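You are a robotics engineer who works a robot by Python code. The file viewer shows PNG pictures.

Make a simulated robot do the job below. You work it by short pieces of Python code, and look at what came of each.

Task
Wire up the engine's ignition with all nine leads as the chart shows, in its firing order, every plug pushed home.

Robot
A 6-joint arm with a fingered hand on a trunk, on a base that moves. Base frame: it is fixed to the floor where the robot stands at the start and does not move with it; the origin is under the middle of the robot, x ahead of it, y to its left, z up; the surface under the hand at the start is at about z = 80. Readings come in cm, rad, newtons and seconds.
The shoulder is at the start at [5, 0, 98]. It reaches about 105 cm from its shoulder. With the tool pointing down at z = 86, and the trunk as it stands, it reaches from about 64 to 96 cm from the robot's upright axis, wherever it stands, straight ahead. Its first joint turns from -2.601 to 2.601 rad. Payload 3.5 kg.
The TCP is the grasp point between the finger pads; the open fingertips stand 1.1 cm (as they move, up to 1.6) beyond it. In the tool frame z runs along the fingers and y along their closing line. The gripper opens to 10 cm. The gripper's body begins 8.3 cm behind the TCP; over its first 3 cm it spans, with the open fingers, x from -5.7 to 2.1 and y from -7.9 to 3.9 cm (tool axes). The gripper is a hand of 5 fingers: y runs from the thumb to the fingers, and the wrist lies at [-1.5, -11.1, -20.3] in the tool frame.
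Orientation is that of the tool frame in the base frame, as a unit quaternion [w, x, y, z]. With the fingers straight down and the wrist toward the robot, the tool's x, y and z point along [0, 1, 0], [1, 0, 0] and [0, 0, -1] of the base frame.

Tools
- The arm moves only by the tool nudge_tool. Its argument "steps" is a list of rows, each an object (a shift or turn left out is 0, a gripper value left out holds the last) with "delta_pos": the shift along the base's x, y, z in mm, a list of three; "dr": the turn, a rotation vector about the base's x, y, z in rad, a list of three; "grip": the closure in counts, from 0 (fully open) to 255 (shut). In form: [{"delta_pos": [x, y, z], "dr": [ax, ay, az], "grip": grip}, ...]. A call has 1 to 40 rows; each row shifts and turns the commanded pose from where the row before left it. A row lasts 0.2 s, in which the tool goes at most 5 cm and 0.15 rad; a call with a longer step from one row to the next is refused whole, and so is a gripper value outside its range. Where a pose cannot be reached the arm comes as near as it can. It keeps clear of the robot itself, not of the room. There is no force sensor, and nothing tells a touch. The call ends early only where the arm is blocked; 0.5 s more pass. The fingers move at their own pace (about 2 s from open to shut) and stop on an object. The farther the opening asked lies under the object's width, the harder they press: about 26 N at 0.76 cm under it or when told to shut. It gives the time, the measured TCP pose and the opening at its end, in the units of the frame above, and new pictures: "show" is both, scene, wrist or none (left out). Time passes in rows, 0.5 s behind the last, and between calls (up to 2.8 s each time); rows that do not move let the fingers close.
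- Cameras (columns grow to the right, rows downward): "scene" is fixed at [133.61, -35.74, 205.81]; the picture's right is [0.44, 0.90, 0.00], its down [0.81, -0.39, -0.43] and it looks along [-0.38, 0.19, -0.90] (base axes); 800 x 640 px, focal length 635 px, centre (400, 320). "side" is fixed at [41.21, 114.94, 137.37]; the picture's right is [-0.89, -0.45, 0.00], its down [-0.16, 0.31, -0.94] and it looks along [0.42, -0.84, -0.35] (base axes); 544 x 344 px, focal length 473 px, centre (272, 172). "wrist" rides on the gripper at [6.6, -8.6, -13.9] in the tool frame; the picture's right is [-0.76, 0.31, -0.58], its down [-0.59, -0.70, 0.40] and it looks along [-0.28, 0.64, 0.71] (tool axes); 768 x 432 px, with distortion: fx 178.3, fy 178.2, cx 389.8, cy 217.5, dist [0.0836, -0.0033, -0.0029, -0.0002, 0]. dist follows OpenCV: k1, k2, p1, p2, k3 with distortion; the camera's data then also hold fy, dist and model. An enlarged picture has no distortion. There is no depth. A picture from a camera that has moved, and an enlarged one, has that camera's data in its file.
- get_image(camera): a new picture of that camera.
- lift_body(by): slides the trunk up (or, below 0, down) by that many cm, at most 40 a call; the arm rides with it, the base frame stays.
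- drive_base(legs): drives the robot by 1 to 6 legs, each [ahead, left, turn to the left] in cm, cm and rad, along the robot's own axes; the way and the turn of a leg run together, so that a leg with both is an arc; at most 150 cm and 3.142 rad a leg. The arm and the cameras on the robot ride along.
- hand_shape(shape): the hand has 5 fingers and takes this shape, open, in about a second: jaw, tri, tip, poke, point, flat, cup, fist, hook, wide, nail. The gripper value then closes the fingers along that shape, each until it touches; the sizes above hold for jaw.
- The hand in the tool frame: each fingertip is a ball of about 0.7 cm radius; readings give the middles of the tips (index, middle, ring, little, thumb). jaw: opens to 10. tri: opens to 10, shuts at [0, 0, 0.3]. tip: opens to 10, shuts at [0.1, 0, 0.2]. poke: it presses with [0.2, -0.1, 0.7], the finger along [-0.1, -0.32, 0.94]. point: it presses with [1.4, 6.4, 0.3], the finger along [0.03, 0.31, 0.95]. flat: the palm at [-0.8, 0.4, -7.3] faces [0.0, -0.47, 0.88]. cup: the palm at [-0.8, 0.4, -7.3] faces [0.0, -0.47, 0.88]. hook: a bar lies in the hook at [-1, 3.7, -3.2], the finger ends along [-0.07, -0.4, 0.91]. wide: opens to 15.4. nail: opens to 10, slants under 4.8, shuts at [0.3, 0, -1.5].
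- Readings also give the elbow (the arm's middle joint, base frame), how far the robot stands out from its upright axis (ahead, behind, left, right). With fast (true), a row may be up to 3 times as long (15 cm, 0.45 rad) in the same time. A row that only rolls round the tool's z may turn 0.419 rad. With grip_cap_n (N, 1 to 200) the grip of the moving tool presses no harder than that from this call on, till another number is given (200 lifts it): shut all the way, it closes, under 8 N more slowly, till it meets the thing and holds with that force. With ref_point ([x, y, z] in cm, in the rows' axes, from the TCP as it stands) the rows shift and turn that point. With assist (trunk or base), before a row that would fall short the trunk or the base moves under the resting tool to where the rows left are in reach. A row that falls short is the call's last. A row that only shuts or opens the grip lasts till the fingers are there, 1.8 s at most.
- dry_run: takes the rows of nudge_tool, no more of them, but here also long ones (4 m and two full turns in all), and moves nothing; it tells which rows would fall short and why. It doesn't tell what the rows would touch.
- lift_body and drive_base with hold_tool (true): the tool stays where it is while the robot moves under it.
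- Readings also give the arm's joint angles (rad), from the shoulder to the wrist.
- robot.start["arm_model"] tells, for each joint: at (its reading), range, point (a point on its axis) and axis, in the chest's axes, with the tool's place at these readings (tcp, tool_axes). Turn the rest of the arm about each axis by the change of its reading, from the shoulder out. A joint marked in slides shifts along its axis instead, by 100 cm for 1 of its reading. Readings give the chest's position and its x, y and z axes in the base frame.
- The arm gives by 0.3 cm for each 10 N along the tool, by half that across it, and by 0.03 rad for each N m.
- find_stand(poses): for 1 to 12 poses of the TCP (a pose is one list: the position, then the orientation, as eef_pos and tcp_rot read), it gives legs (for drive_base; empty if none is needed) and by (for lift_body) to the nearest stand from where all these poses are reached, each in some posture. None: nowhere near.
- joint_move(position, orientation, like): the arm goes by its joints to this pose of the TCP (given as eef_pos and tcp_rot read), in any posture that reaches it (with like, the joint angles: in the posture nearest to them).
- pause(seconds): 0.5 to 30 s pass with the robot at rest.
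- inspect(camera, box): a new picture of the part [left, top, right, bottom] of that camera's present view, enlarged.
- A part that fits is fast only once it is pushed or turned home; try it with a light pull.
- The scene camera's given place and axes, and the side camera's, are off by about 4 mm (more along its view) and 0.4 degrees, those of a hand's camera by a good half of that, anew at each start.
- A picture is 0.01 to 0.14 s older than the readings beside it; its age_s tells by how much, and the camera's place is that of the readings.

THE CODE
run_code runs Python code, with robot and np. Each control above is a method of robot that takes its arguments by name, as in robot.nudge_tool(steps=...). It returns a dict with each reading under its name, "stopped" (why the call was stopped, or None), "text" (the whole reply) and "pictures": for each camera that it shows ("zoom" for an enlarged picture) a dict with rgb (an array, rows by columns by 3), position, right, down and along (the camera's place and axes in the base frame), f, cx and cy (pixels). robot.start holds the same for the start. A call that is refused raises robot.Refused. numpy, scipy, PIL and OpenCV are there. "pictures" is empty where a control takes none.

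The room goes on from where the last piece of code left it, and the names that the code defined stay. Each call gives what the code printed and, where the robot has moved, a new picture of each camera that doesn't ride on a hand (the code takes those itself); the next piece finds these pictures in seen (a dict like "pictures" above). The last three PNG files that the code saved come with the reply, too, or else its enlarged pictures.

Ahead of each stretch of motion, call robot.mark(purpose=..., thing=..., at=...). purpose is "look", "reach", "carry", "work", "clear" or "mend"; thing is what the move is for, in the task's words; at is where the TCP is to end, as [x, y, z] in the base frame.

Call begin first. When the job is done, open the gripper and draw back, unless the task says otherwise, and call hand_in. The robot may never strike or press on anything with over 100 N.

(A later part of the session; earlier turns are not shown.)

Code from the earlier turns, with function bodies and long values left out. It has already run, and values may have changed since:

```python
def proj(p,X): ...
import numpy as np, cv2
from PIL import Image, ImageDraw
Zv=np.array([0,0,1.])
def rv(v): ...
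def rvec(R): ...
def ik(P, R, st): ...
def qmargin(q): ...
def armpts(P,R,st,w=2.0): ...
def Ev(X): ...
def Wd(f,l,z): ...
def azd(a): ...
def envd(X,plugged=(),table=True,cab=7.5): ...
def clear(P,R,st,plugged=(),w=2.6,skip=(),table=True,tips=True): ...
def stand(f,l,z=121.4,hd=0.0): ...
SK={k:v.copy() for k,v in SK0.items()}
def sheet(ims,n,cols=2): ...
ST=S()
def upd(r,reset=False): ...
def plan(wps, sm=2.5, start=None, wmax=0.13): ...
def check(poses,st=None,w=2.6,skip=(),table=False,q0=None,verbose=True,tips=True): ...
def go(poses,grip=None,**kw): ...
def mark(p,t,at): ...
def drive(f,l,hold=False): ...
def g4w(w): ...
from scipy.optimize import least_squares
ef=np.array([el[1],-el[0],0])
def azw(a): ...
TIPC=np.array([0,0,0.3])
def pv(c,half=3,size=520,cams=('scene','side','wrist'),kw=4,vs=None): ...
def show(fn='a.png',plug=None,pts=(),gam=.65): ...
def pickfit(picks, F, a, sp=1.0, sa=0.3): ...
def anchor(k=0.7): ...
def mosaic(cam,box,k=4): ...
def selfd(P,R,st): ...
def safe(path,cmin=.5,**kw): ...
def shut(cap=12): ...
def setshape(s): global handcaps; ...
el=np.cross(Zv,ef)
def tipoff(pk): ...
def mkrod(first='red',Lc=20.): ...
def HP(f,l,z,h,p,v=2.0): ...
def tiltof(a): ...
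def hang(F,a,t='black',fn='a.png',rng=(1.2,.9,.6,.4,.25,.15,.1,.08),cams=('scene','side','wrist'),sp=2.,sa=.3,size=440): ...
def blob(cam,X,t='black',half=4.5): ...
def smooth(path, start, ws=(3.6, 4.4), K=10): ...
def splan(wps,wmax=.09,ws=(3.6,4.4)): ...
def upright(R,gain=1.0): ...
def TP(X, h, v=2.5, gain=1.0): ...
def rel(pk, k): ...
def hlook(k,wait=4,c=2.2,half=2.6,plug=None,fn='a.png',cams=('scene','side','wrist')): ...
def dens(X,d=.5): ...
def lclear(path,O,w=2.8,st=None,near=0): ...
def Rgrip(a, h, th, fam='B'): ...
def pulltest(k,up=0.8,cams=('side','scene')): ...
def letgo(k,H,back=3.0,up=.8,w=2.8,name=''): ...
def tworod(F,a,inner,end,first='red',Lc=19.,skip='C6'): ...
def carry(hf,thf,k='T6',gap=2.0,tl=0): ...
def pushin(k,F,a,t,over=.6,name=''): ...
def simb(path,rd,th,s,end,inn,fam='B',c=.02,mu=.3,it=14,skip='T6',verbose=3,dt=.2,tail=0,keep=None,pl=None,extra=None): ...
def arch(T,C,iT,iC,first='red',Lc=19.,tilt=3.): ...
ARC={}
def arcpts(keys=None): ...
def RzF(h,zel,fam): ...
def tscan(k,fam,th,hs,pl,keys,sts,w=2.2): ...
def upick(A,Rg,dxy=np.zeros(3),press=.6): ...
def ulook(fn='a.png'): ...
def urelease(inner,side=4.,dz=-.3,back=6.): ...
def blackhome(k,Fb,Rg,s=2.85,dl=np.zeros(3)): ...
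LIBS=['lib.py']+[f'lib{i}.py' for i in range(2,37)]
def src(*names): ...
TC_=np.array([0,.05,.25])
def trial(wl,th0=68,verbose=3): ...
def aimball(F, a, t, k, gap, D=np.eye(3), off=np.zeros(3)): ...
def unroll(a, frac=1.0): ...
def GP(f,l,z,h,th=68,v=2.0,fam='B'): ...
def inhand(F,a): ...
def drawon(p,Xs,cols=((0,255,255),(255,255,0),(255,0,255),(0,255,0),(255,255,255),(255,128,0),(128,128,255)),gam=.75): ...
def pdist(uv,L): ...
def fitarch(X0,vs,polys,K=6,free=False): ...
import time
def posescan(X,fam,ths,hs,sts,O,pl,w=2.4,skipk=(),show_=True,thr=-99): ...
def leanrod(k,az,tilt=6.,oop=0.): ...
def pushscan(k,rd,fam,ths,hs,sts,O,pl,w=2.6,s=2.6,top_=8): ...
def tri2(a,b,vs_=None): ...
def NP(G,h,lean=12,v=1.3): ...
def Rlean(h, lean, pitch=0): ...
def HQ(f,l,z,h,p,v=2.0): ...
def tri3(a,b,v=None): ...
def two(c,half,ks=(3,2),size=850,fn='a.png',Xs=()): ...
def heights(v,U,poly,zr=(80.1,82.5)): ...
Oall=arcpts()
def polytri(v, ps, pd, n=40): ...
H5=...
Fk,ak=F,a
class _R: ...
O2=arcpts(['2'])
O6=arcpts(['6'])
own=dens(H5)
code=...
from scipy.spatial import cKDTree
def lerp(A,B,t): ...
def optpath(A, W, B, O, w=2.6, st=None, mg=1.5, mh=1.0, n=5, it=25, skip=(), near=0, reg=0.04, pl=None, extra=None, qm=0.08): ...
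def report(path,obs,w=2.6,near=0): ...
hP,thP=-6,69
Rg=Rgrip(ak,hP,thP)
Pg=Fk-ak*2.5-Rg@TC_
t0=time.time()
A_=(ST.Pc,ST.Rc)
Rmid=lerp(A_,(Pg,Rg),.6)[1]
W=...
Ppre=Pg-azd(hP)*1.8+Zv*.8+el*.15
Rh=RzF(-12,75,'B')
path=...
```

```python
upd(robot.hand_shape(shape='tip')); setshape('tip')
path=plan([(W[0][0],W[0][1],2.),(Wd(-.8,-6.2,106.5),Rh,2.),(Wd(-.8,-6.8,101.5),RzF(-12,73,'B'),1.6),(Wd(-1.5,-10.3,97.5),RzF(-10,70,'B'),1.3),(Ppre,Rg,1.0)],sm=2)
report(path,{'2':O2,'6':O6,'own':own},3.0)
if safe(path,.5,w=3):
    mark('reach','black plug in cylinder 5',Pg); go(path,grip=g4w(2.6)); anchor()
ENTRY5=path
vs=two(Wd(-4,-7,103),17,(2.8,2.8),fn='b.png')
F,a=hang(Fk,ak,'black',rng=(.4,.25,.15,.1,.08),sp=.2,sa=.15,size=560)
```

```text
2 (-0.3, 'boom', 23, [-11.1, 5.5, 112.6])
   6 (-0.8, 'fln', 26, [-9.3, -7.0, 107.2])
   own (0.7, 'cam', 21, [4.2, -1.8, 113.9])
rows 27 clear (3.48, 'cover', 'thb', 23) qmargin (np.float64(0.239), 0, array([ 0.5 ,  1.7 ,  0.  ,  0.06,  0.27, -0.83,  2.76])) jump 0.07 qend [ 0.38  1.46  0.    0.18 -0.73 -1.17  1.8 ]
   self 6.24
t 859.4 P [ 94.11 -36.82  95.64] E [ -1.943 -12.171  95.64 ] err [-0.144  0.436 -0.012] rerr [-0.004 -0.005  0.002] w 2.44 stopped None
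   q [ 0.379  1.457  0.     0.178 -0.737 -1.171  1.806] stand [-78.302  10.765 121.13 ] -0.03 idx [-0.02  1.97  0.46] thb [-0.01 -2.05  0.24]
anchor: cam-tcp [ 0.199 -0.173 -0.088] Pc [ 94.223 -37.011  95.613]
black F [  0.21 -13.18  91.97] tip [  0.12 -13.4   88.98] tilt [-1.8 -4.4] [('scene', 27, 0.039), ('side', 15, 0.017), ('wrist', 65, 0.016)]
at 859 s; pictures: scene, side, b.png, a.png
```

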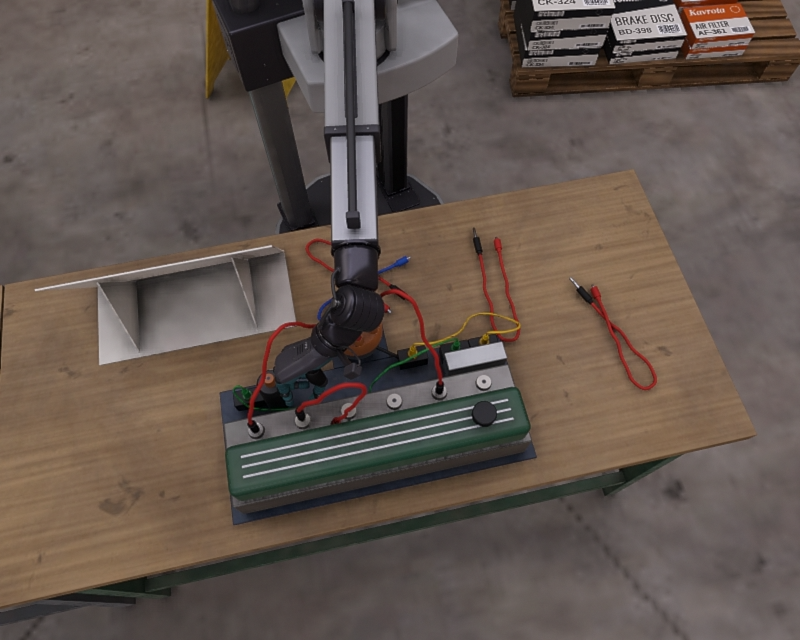

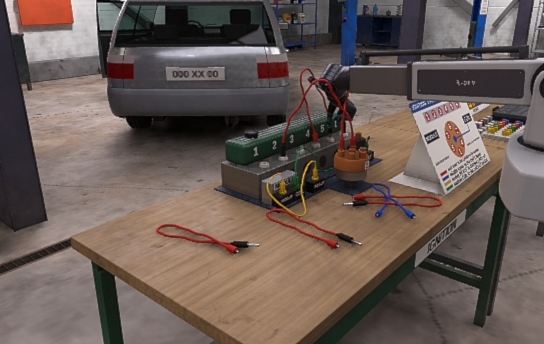

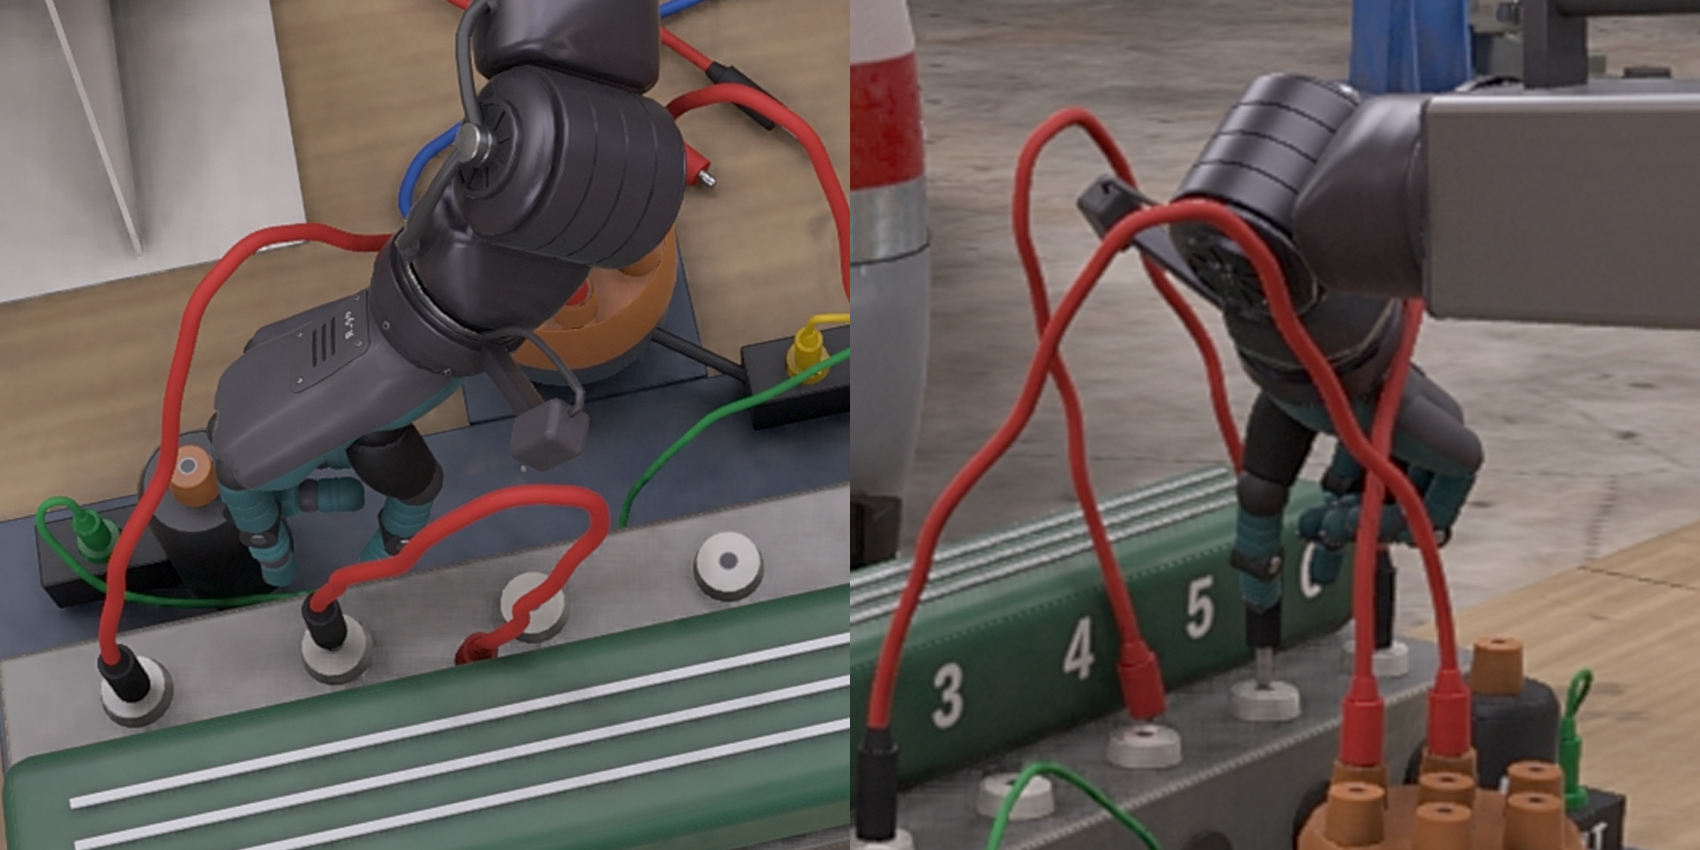

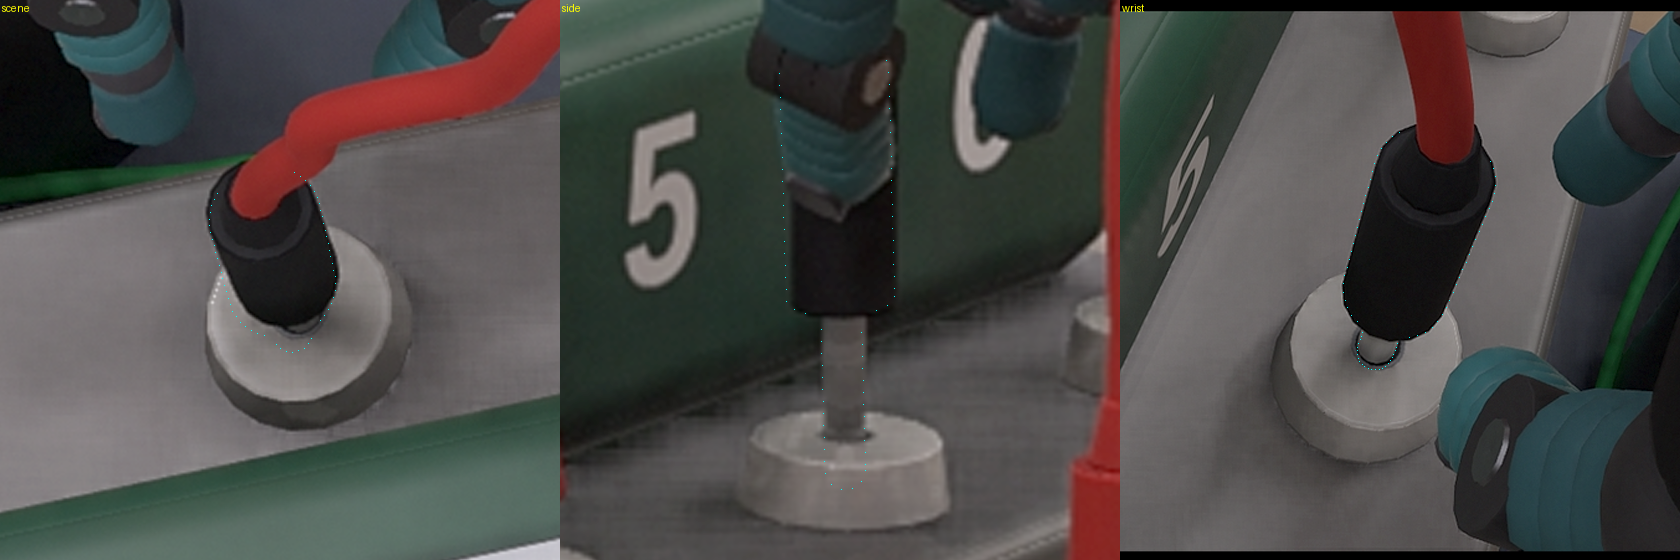

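```python
pv(Wd(-1,-13,94.3),3.6,size=620,vs=ST.vs); show('a.png',None,pts=[SK['C5'],ST.Pc+ST.Rc@ST.tips[0],ST.Pc+ST.Rc@ST.tips[4]])
```

```text
at 859 s; pictures: a.png
```

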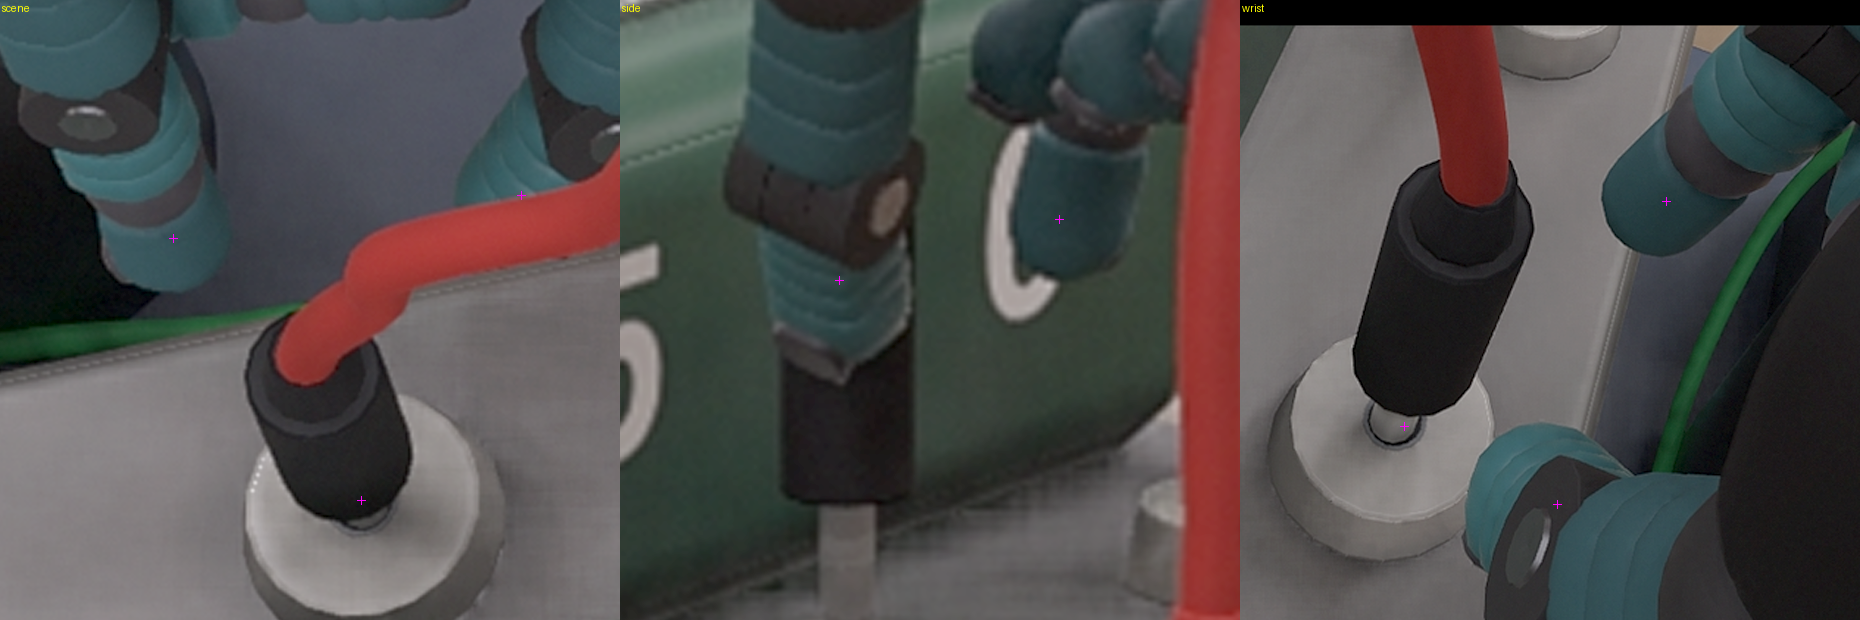

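```python
F,a=pickfit([(-3.6,312,372),(0,352,460),(0,847,489),(None,846,615)],Fk,ak,sa=.1); print(Ev(F),tiltof(a),Ev(F+a*2.0))
Fk,ak=F,a
off=tipoff({0:[(168,233),(1074,218)]})
Rg=Rgrip(ak,hP,thP); Pg=Fk-ak*2.45-Rg@TC_-off*.8
go(plan([(Pg,Rg,.6)],sm=1.3))
pv(Fk-ak*2.0,2.8,size=600,kw=4); show('a.png',(Fk,ak,'black'),pts=[Fk-ak*2.45,ST.Pc+ST.Rc@ST.tips[0]+off,ST.Pc+ST.Rc@ST.tips[4]+off])
```

```text
resid [0.01, 0.05, 0.02, 0.02]
[[  0.082 -13.05   91.918]] [-1.2 -1.5] [[  0.038 -13.101  89.919]]
0 [0.04, 0.04] [-0.126 -0.045 -0.006]
t 860.5 P [ 95.92 -37.9   94.69] E [  0.069 -12.797  94.69 ] err [-0.058  0.083  0.085] rerr [-0.006  0.005 -0.   ] w 2.44 stopped None
   q [ 0.387  1.45   0.     0.199 -0.721 -1.157  1.805] stand [-78.29   10.757 121.13 ] -0.03 idx [-0.02  1.97  0.46] thb [-0.01 -2.05  0.24]
at 861 s; pictures: scene, side, a.png
```

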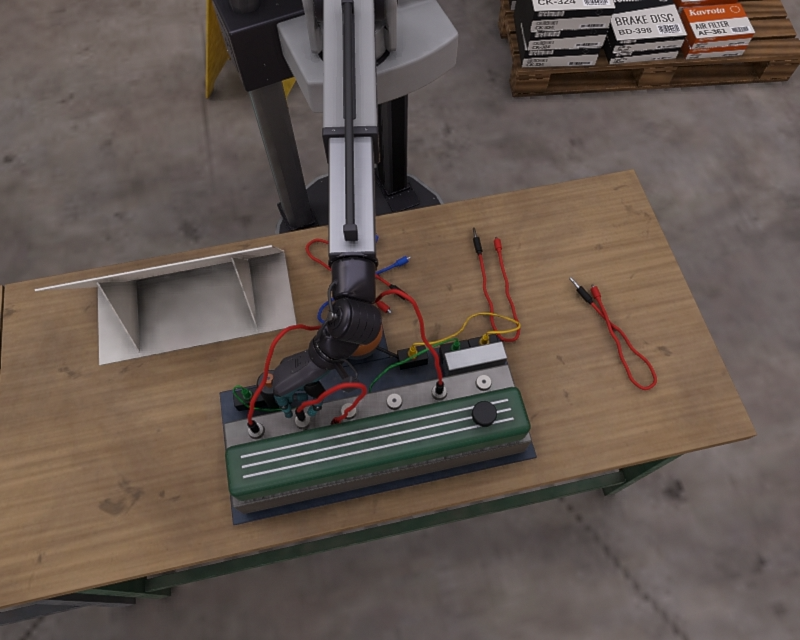

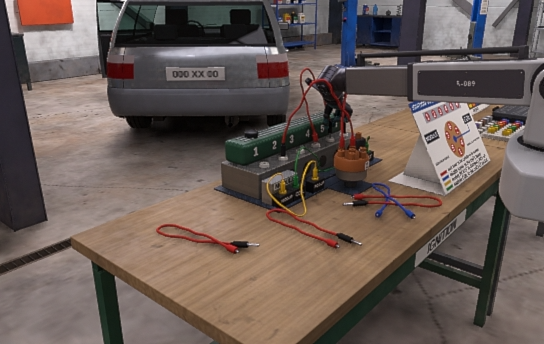

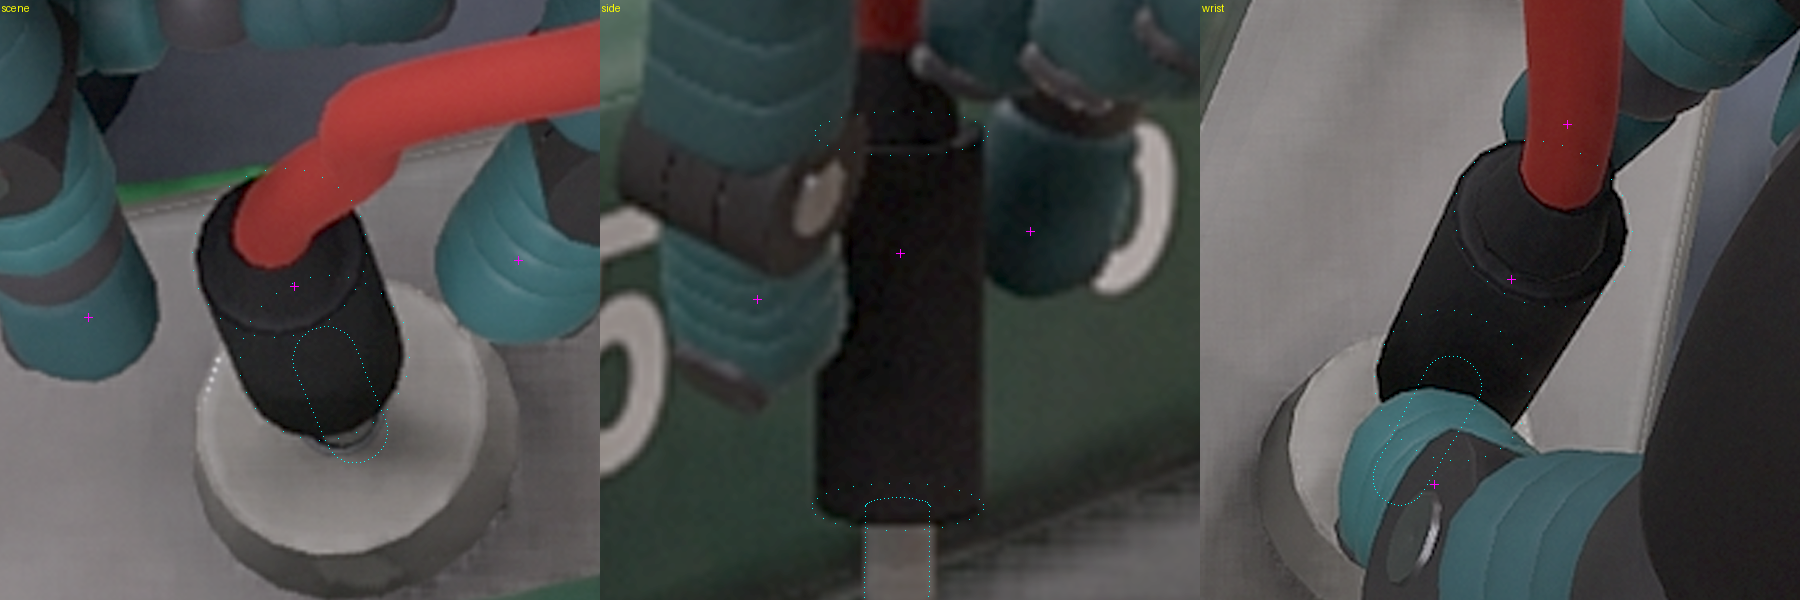

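```python
shut(10)
if ST.w>.85:
    shut(200)
    if ST.w>.55:
        z0=ST.P[2]; P1=ST.Pc+ef*.03-el*.03-Zv*(2.0+.7); mark('work','push black plug of lead 5 home',P1)
        go(plan([(ST.Pc-ef*.05-el*.08-Zv*.4,None,.25),(P1,None,.35)],sm=1.0)); print('travel',z0-ST.P[2])
pv(SK['C5']+Zv*1.3,2.4,size=600,kw=5); show('a.png',(SK['C5'],-Zv,'black'),pts=[SK['C5']],gam=.5)
```

```text
t 862.2 P [ 95.95 -37.92  94.69] E [  0.103 -12.81   94.69 ] err [-0.028  0.063  0.085] rerr [-0.006  0.005 -0.   ] w 1.77 stopped None
   q [ 0.387  1.45   0.     0.199 -0.721 -1.157  1.805] stand [-78.292  10.767 121.13 ] -0.03 idx [0.06 1.5  0.36] thb [ 0.04 -1.13  0.2 ]
t 863.0 P [ 95.95 -37.91  94.7 ] E [  0.101 -12.8    94.7  ] err [-0.028  0.073  0.095] rerr [-0.006  0.005 -0.   ] w 1.04 stopped None
   q [ 0.387  1.45   0.     0.199 -0.719 -1.157  1.805] stand [-78.292  10.767 121.13 ] -0.03 idx [0.13 1.4  0.27] thb [ 0.04 -0.99  0.17]
t 865.4 P [ 95.85 -37.92  92.53] E [  0.006 -12.833  92.53 ] err [-0.15   0.099  0.625] rerr [-0.004 -0.005  0.001] w 1.08 stopped None
   q [ 0.387  1.417  0.     0.202 -0.728 -1.127  1.834] stand [-78.449  10.822 121.04 ] -0.03 idx [0.13 1.4  0.27] thb [ 0.04 -0.99  0.17]
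travel 2.1700000000000017
at 866 s; pictures: scene, side, a.png
```

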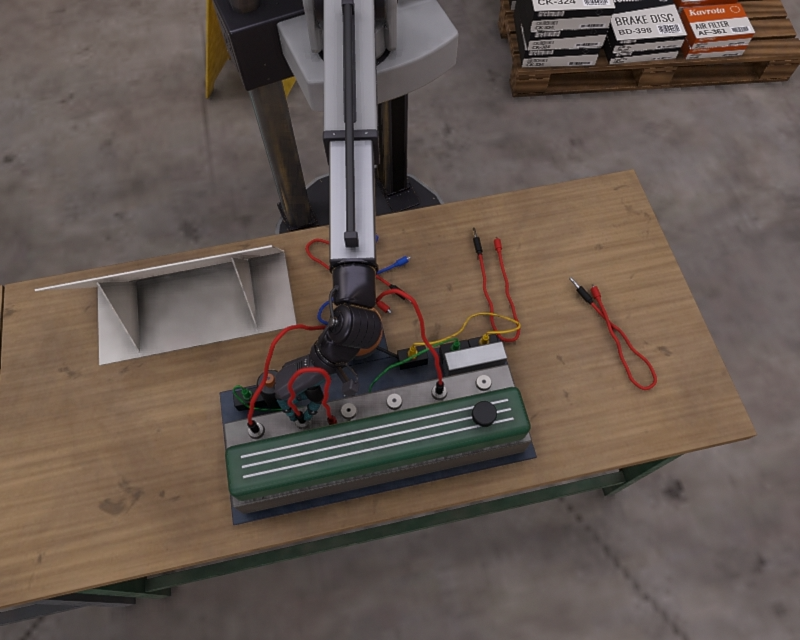

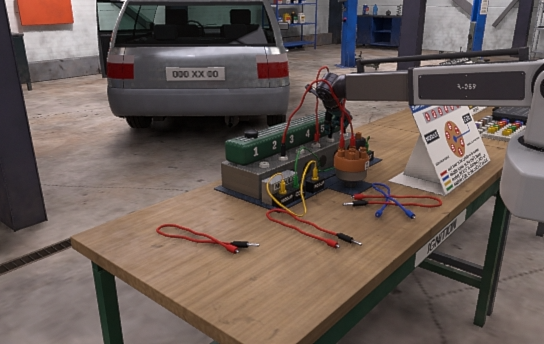

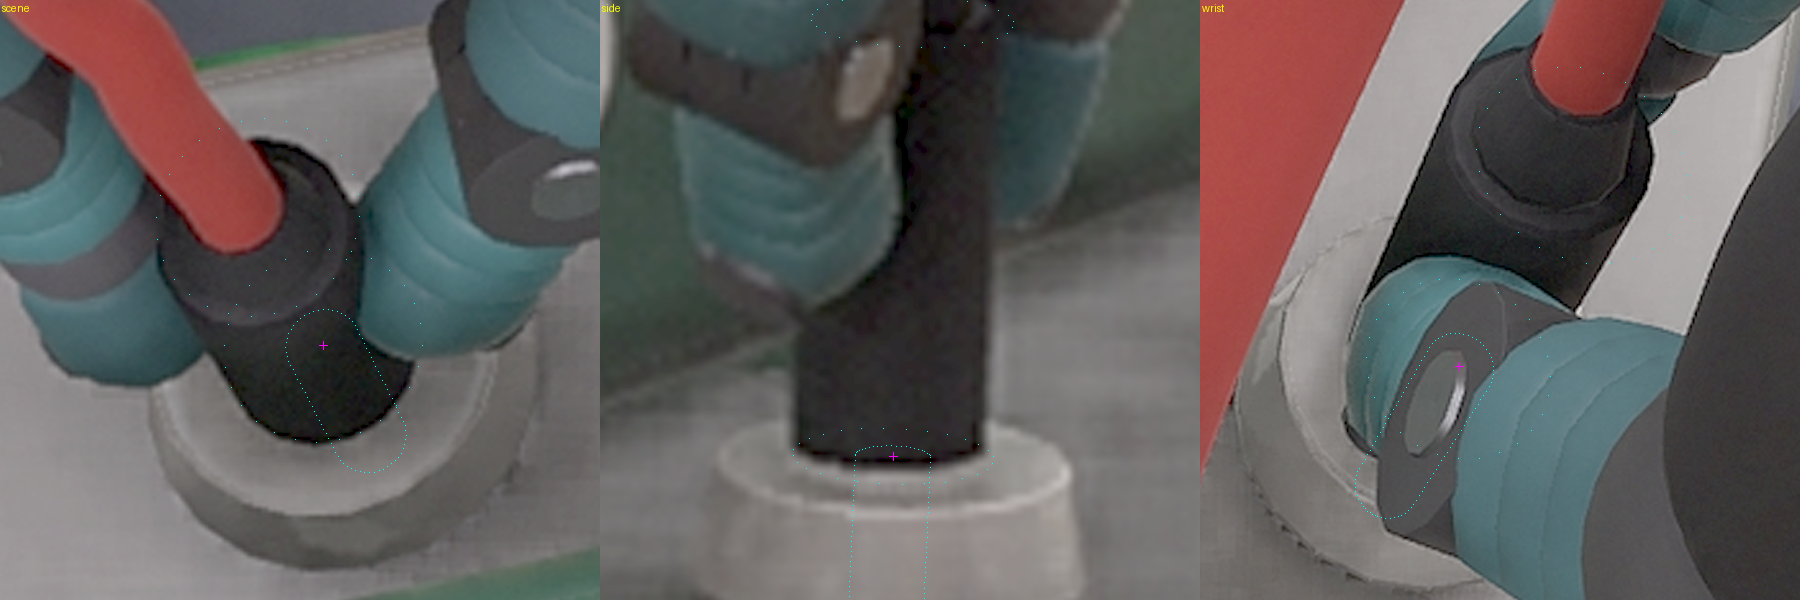

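```python
z0=ST.P[2]
go(plan([(ST.Pc-ef*.14-Zv*.03,None,.12),(ST.Pc-ef*.14-Zv*.25,None,.15)],sm=1.0)); print('travel',z0-ST.P[2])
pv(SK['C5']+Zv*1.3,2.4,size=600,kw=5,cams=('scene','side')); show('a.png',(SK['C5'],-Zv,'black'),pts=[SK['C5']],gam=.5)
```

```text
t 866.4 P [ 95.78 -37.97  92.54] E [ -0.05  -12.898  92.54 ] err [-0.084  0.017  0.885] rerr [-0.004 -0.005  0.001] w 1.08 stopped None
   q [ 0.387  1.415  0.     0.201 -0.73  -1.124  1.836] stand [-78.43   10.826 121.05 ] -0.03 idx [0.13 1.4  0.27] thb [ 0.13 -1.01  0.22]
travel -0.010000000000005116
at 866 s; pictures: scene, side, a.png
```

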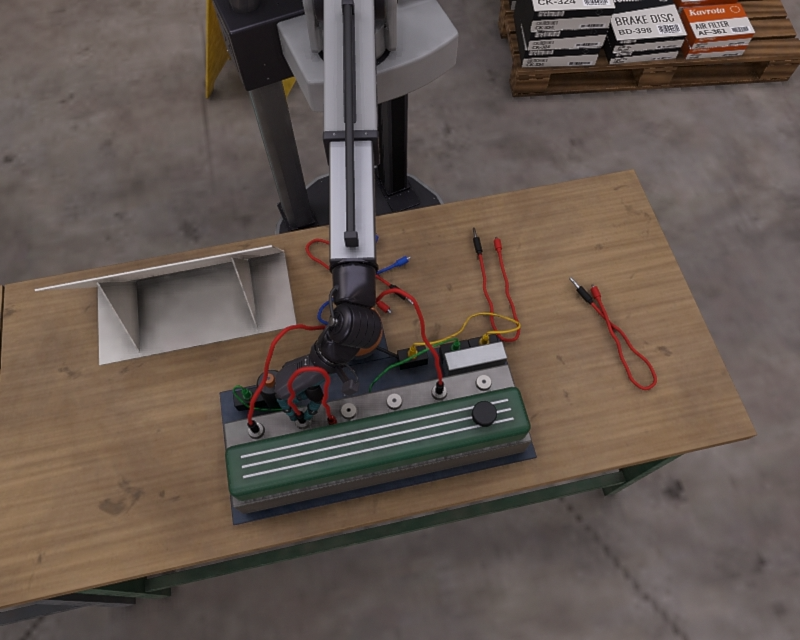

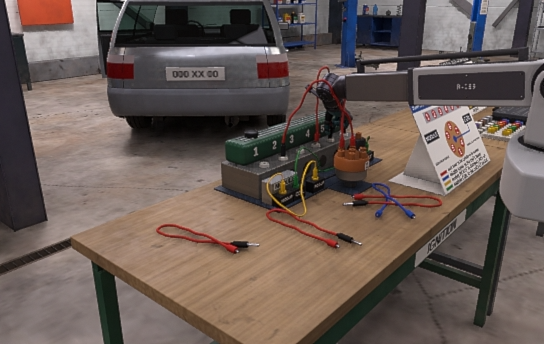

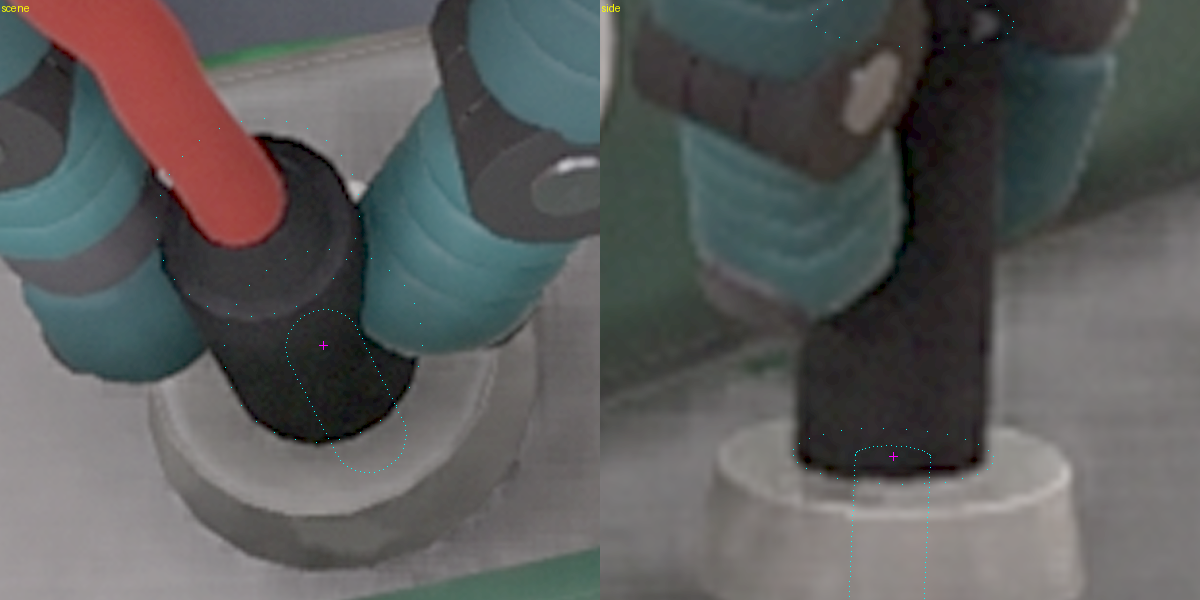

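```python
go([(ST.Pc-ef*.12,ST.Rc)])
pv(SK['C5']+Zv*1.0,2.0,size=600,kw=5,cams=('side',)); v1=ST.pv[0]
z0=ST.P[2]; go(plan([(ST.Pc+Zv*1.25+ef*.05,None,.3)],sm=1.0)); print('rose',ST.P[2]-z0,'pull',ST.Pc[2]-ST.P[2])
pv(SK['C5']+Zv*1.0,2.0,size=600,kw=5,cams=('side',)); ST.pv=[v1]+ST.pv; show('a.png',(SK['C5'],-Zv,'black'),pts=[SK['C5']],gam=.5)
vs=two(Wd(-2,-8,103),17,(2.8,2.8),fn='b.png')
```

```text
t 866.9 P [ 95.7  -37.94  92.52] E [ -0.135 -12.888  92.52 ] err [-0.047  0.019  0.865] rerr [-0.004 -0.007  0.003] w 1.08 stopped None
   q [ 0.389  1.415  0.     0.201 -0.73  -1.121  1.834] stand [-78.423  10.838 121.04 ] -0.03 idx [0.13 1.4  0.27] thb [ 0.13 -1.01  0.22]
t 868.5 P [ 95.75 -37.97  92.55] E [ -0.08  -12.905  92.55 ] err [-0.046  0.    -0.355] rerr [ 0.002 -0.    -0.002] w 0.99 stopped None
   q [ 0.391  1.422  0.     0.201 -0.719 -1.131  1.826] stand [-78.169  10.766 121.09 ] -0.03 idx [0.13 1.4  0.27] thb [ 0.06 -0.97  0.15]
rose 0.030000000000001137 pull 0.3547711770581401
at 869 s; pictures: scene, side, a.png, b.png
```

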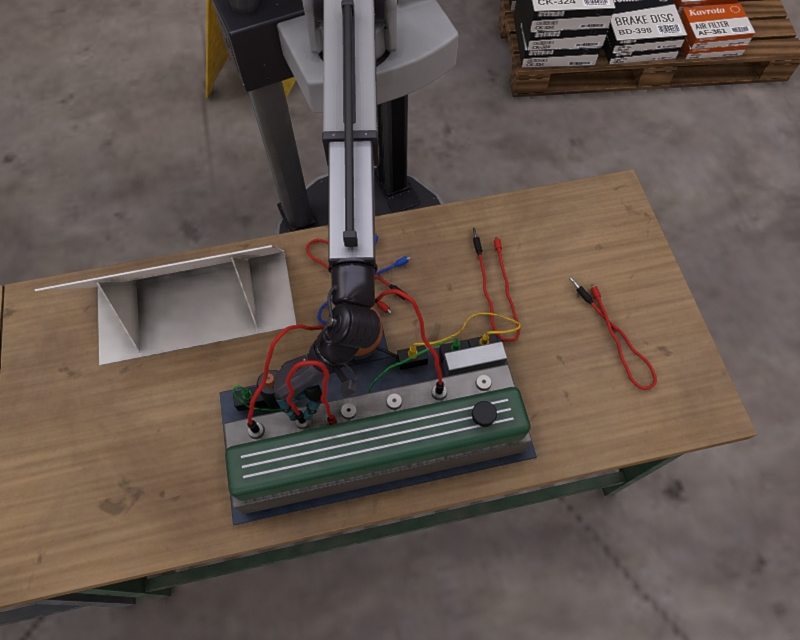

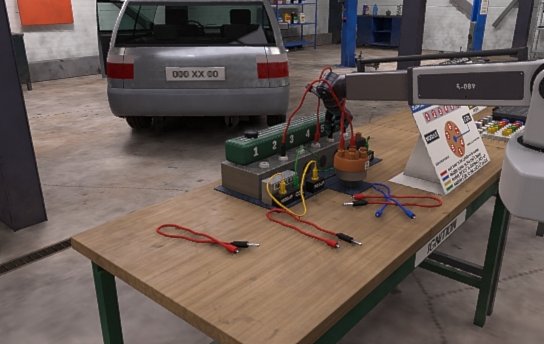

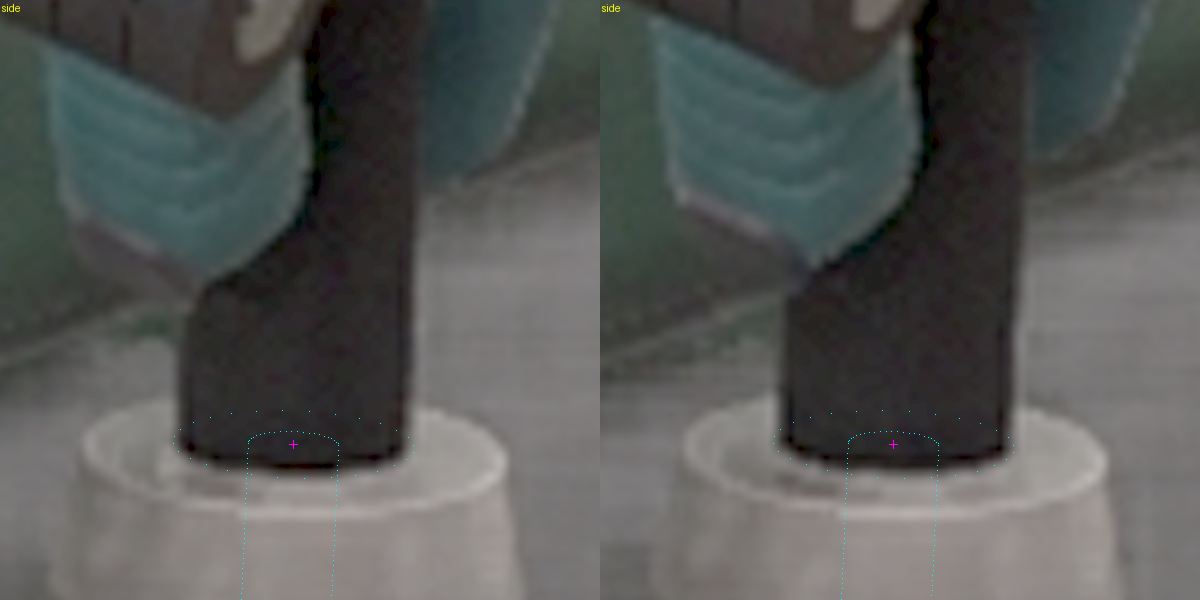

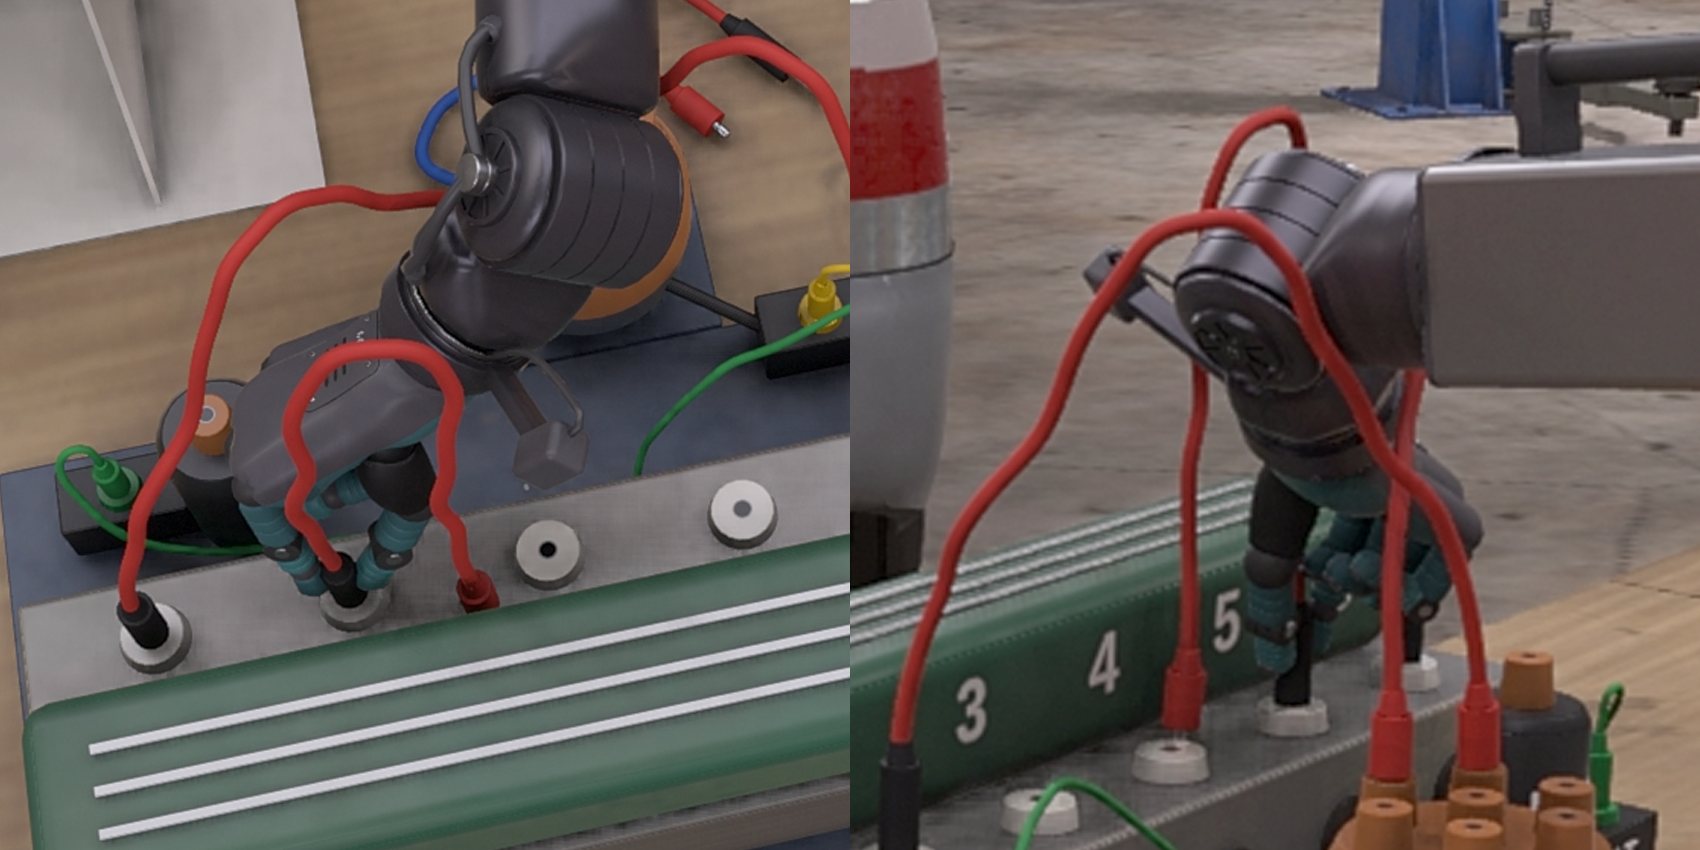

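```python
ST.plugged.append('C5')
rd5=mkrod('black',19.); rd5.hand=None; rd5.settle(SK['C5'],-Zv,azd(78),(),'C5',it=60,mu=.8)
ps=[(335,555),(318,530),(297,510),(305,470),(293,420),(305,378),(340,353),(385,348),(425,360),(450,395),(447,450),(440,500),(457,530),(463,570),(480,595)]
X0=rd5.X.copy()
def fitfree(X0,vs,polys,K=5):
    n=len(X0); t=np.clip((np.arange(n)-1)/(n-2),0,1); B=np.stack([t]+[np.sin(np.pi*(k+1)*t) for k in range(K)],1); L0=np.linalg.norm(np.diff(X0,axis=0),axis=1)
    def res(c):
        X=X0+B@c.reshape(K+1,3); r=[]
        for p,(L,i0,i1) in zip(vs,polys):
            sc=p['f']/((X[0]-p['position'])@p['along']); r.append(pdist(proj(p,X[i0:i1]),L)/sc/.25)
        return np.r_[np.concatenate(r),(c.reshape(K+1,3)*np.r_[1,np.arange(1,K+1)][:,None]).ravel()/4,(np.linalg.norm(np.diff(X,axis=0),axis=1)-L0)/.15]
    s=least_squares(res,np.zeros(3*K+3)+1e-3); return X0+B@s.x.reshape(K+1,3)
pd_=np.array([(1300,150),(1296,125),(1275,116),(1245,125),(1222,155),(1210,200),(1200,370),(1190,470),(1190,640),(1183,725)])-[850,0]
ARC['5']=fitfree(X0,vs,[(ps,2,-1),(pd_,11,-1)]); print(Ev(ARC['5']).round(1).tolist())
own=dens(ARC['5'][1:-1])
H=azd(hP); P0=ST.Pc-Zv*.35
Rg=ST.Rc
pathX=[(P0,Rg)]*3+plan([(P0-H*2.0+Zv*2.2,Rg,1.0),(Wd(-2.2,-10.5,97.5),RzF(-10,70,'B'),1.3),(Wd(-2.0,-6.5,101.5),RzF(-12,73,'B'),1.6),(Wd(-2.5,-4.5,107),RzF(-8,73,'B'),2.),(Wd(-4,-2,118),RzF(5,75,'B'),2.5)],start=(P0,Rg),sm=2)
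for i,p_ in enumerate(pathX):
    if i>2: print(i,Ev(p_[0])[0].round(1),lclear([p_],O2,2.6)[:2],lclear([p_],O6,2.6)[:2],lclear([p_],own,2.6)[:2])
sheet([drawon(p,[ARC['5']]) for p in vs],'a.png',2)
```

```text
[[-0.0, -13.2, 89.9], [-0.0, -13.2, 94.4], [-0.0, -13.3, 96.6], [0.0, -13.4, 98.8], [0.0, -13.3, 101.0], [0.0, -13.2, 103.2], [-0.1, -13.0, 105.3], [-0.2, -12.7, 107.5], [-0.3, -12.2, 109.6], [-0.5, -11.7, 111.7], [-0.7, -11.2, 113.8], [-0.8, -10.3, 114.7], [-0.7, -9.0, 115.0], [-0.4, -7.8, 114.7], [-0.1, -6.8, 113.9], [0.3, -6.4, 112.8], [0.6, -6.8, 110.7], [1.0, -7.1, 108.6], [1.3, -7.4, 106.5], [1.6, -7.6, 104.3], [1.7, -7.7, 102.1], [1.8, -7.8, 99.9], [1.8, -7.8, 97.6], [1.7, -7.8, 95.4], [1.6, -7.7, 93.2], [1.5, -7.7, 89.9], [1.5, -7.4, 89.0]]
3 [ -0.2 -12.9  92.7] (-0.2, 'boom') (-0.1, 'fln') (0.7, 'plm')
4 [ -0.7 -12.8  93.3] (0.2, 'boom') (-0.6, 'fln') (0.9, 'idx')
5 [ -1.4 -12.8  94. ] (-0.1, 'boom') (-1.2, 'fln') (1.1, 'idx')
6 [ -1.9 -12.5  94.8] (-0.2, 'boom') (-1.4, 'fln') (1.2, 'idx')
7 [ -2.1 -11.9  95.7] (-0.2, 'boom') (-0.7, 'fln') (1.2, 'idx')
8 [ -2.1 -11.1  96.7] (-0.4, 'boom') (-0.7, 'plm') (1.2, 'idx')
9 [ -2.2 -10.2  97.7] (-0.4, 'boom') (-0.8, 'plm') (1.5, 'idx')
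10 [-2.1 -9.2 98.8] (-0.0, 'boom') (-1.2, 'plm') (2.1, 'idx')
11 [ -2.1  -8.  100. ] (0.3, 'boom') (-1.3, 'plm') (2.6, 'plm')
12 [ -2.   -7.  101.1] (1.1, 'boom') (-0.9, 'lit') (2.9, 'plm')
13 [ -2.1  -6.1 102.7] (2.5, 'boom') (-0.2, 'plm') (2.7, 'plm')
14 [ -2.3  -5.4 104.5] (3.0, 'fln') (0.5, 'lit') (2.4, 'plm')
15 [ -2.5  -4.8 106.4] (3.8, 'fln') (1.4, 'rng') (2.0, 'plm')
16 [ -2.7  -4.2 108.5] (5.2, 'fln') (2.2, 'rng') (2.4, 'idx')
17 [ -3.   -3.6 110.9] (7.0, 'fln') (3.1, 'mid') (2.2, 'idx')
18 [ -3.3  -3.1 113.2] (7.7, 'lit') (4.4, 'mid') (2.6, 'idx')
19 [ -3.7  -2.5 115.6] (8.2, 'thb') (6.2, 'mid') (3.2, 'idx')
20 [ -3.9  -2.1 117.4] (8.5, 'thb') (7.7, 'mid') (4.3, 'idx')
21 [ -4.  -2. 118.] (8.6, 'thb') (8.1, 'idx') (4.8, 'idx')
at 869 s; pictures: a.png
```

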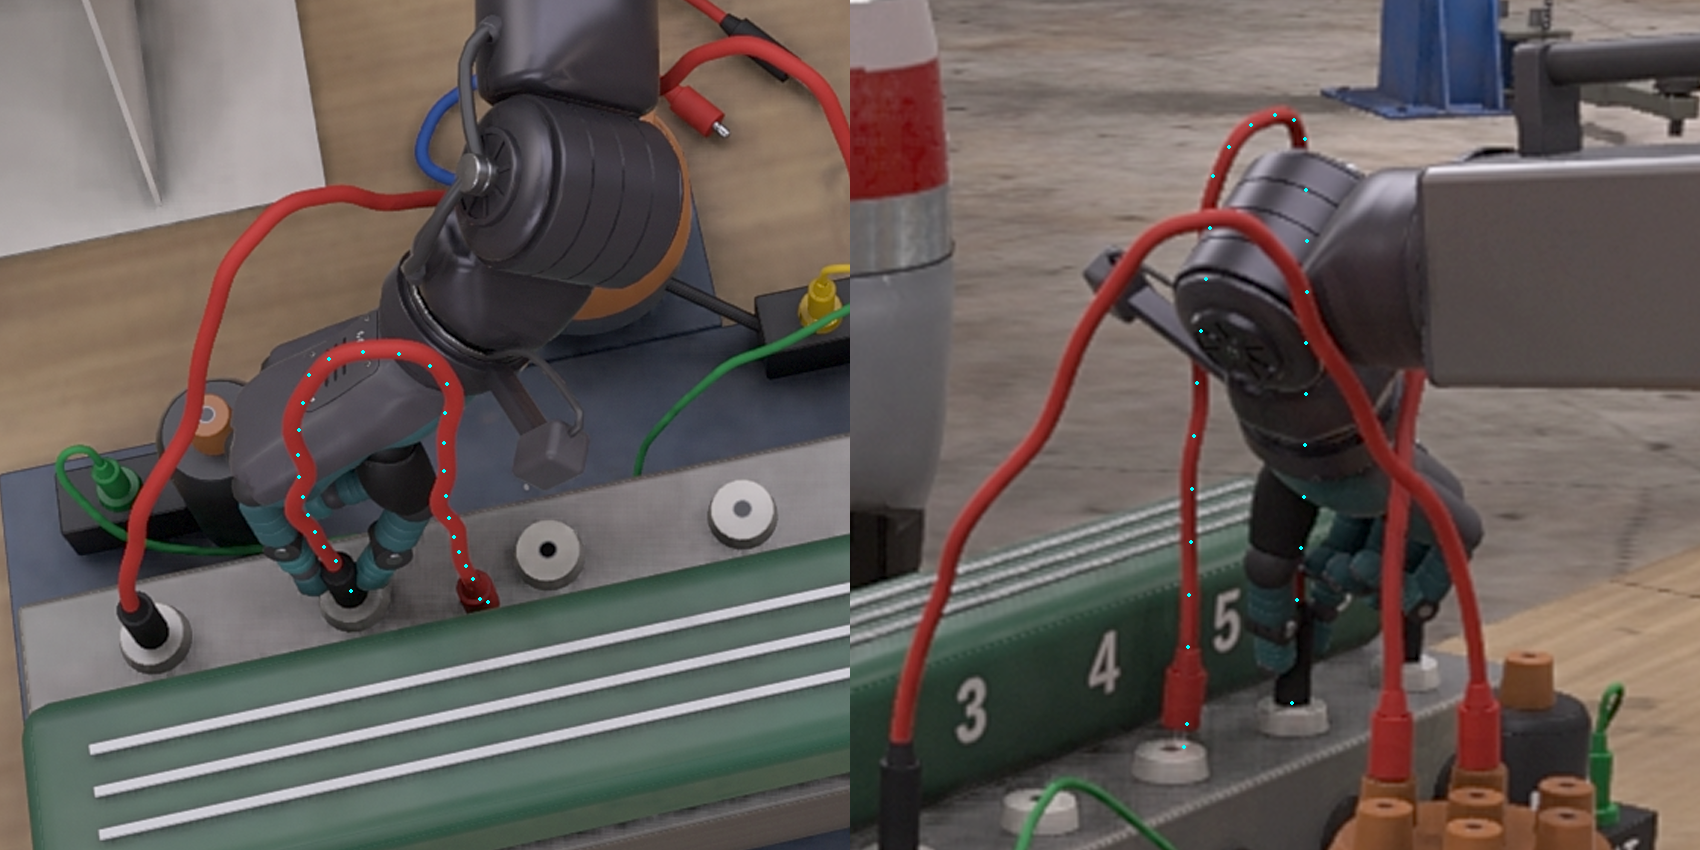

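```python
pathX=[(P0,Rg)]*3+plan([(P0-H*1.7+Zv*2.4+el*.3,Rg,1.0),(Wd(-1.6,-10.3,97.5),RzF(-10,70,'B'),1.3),(Wd(-1.3,-6.3,101.5),RzF(-12,73,'B'),1.6),(Wd(-2.2,-4.3,107),RzF(-8,73,'B'),2.),(Wd(-7,-2,121),RzF(20,78,'B'),2.8)],start=(P0,Rg),sm=2)
report(pathX[3:],{'2':O2,'6':O6,'own':own})
if safe(pathX[6:],.3,w=2.6):
    mark('clear','black plug in cylinder 5',pathX[-1][0]); go(pathX,grip=g4w(2.6))
    mark('reach','red lead by the module',Wd(-20,35.5,80))
    drive(-80,44)
pm=mosaic('scene',(450,210,680,440),4); Image.fromarray(pm['rgb']).save('b.png')
vs=two(Wd(-5,-3,100),22,(2.3,2.3),Xs=[ARC['5'],ARC['2'],ARC['6']])
```

```text
2 (-0.5, 'boom', 5, [-11.1, 5.5, 112.6])
   6 (-1.0, 'fln', 3, [-9.5, -6.8, 106.8])
   own (0.7, 'plm', 0, [0.0, -13.3, 101.4])
rows 17 clear (0.6, 'pC5', 'idx', 2) qmargin (np.float64(0.511), 16, array([ 0.3 ,  1.9 ,  0.  ,  0.13, -0.5 , -1.43,  1.15])) jump 0.11 qend [ 0.3   1.9   0.    0.13 -0.5  -1.43  1.15]
   self 6.58
t 873.5 P [ 91.34 -25.89 121.25] E [ -7.194  -2.193 121.25 ] err [-0.234 -0.142  0.25 ] rerr [0.002 0.003 0.   ] w 2.55 stopped None
   q [ 0.3    1.902  0.     0.126 -0.494 -1.443  1.145] stand [-78.241  10.81  121.18 ] -0.03 idx [0.   2.02 0.38] thb [ 0.04 -2.1   0.16]
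t 876.0 P [ 97.59   6.94 121.27] E [ -8.802  31.188 121.27 ] err [0. 0. 0.] rerr [0. 0. 0.] w 2.55 stopped None
   q [ 0.3    1.901  0.     0.126 -0.497 -1.44   1.147] stand [-79.991  43.93  121.06 ] -0.029 idx [0.   2.02 0.38] thb [ 0.04 -2.1   0.16]
at 876 s; pictures: scene, side, b.png, a.png
```

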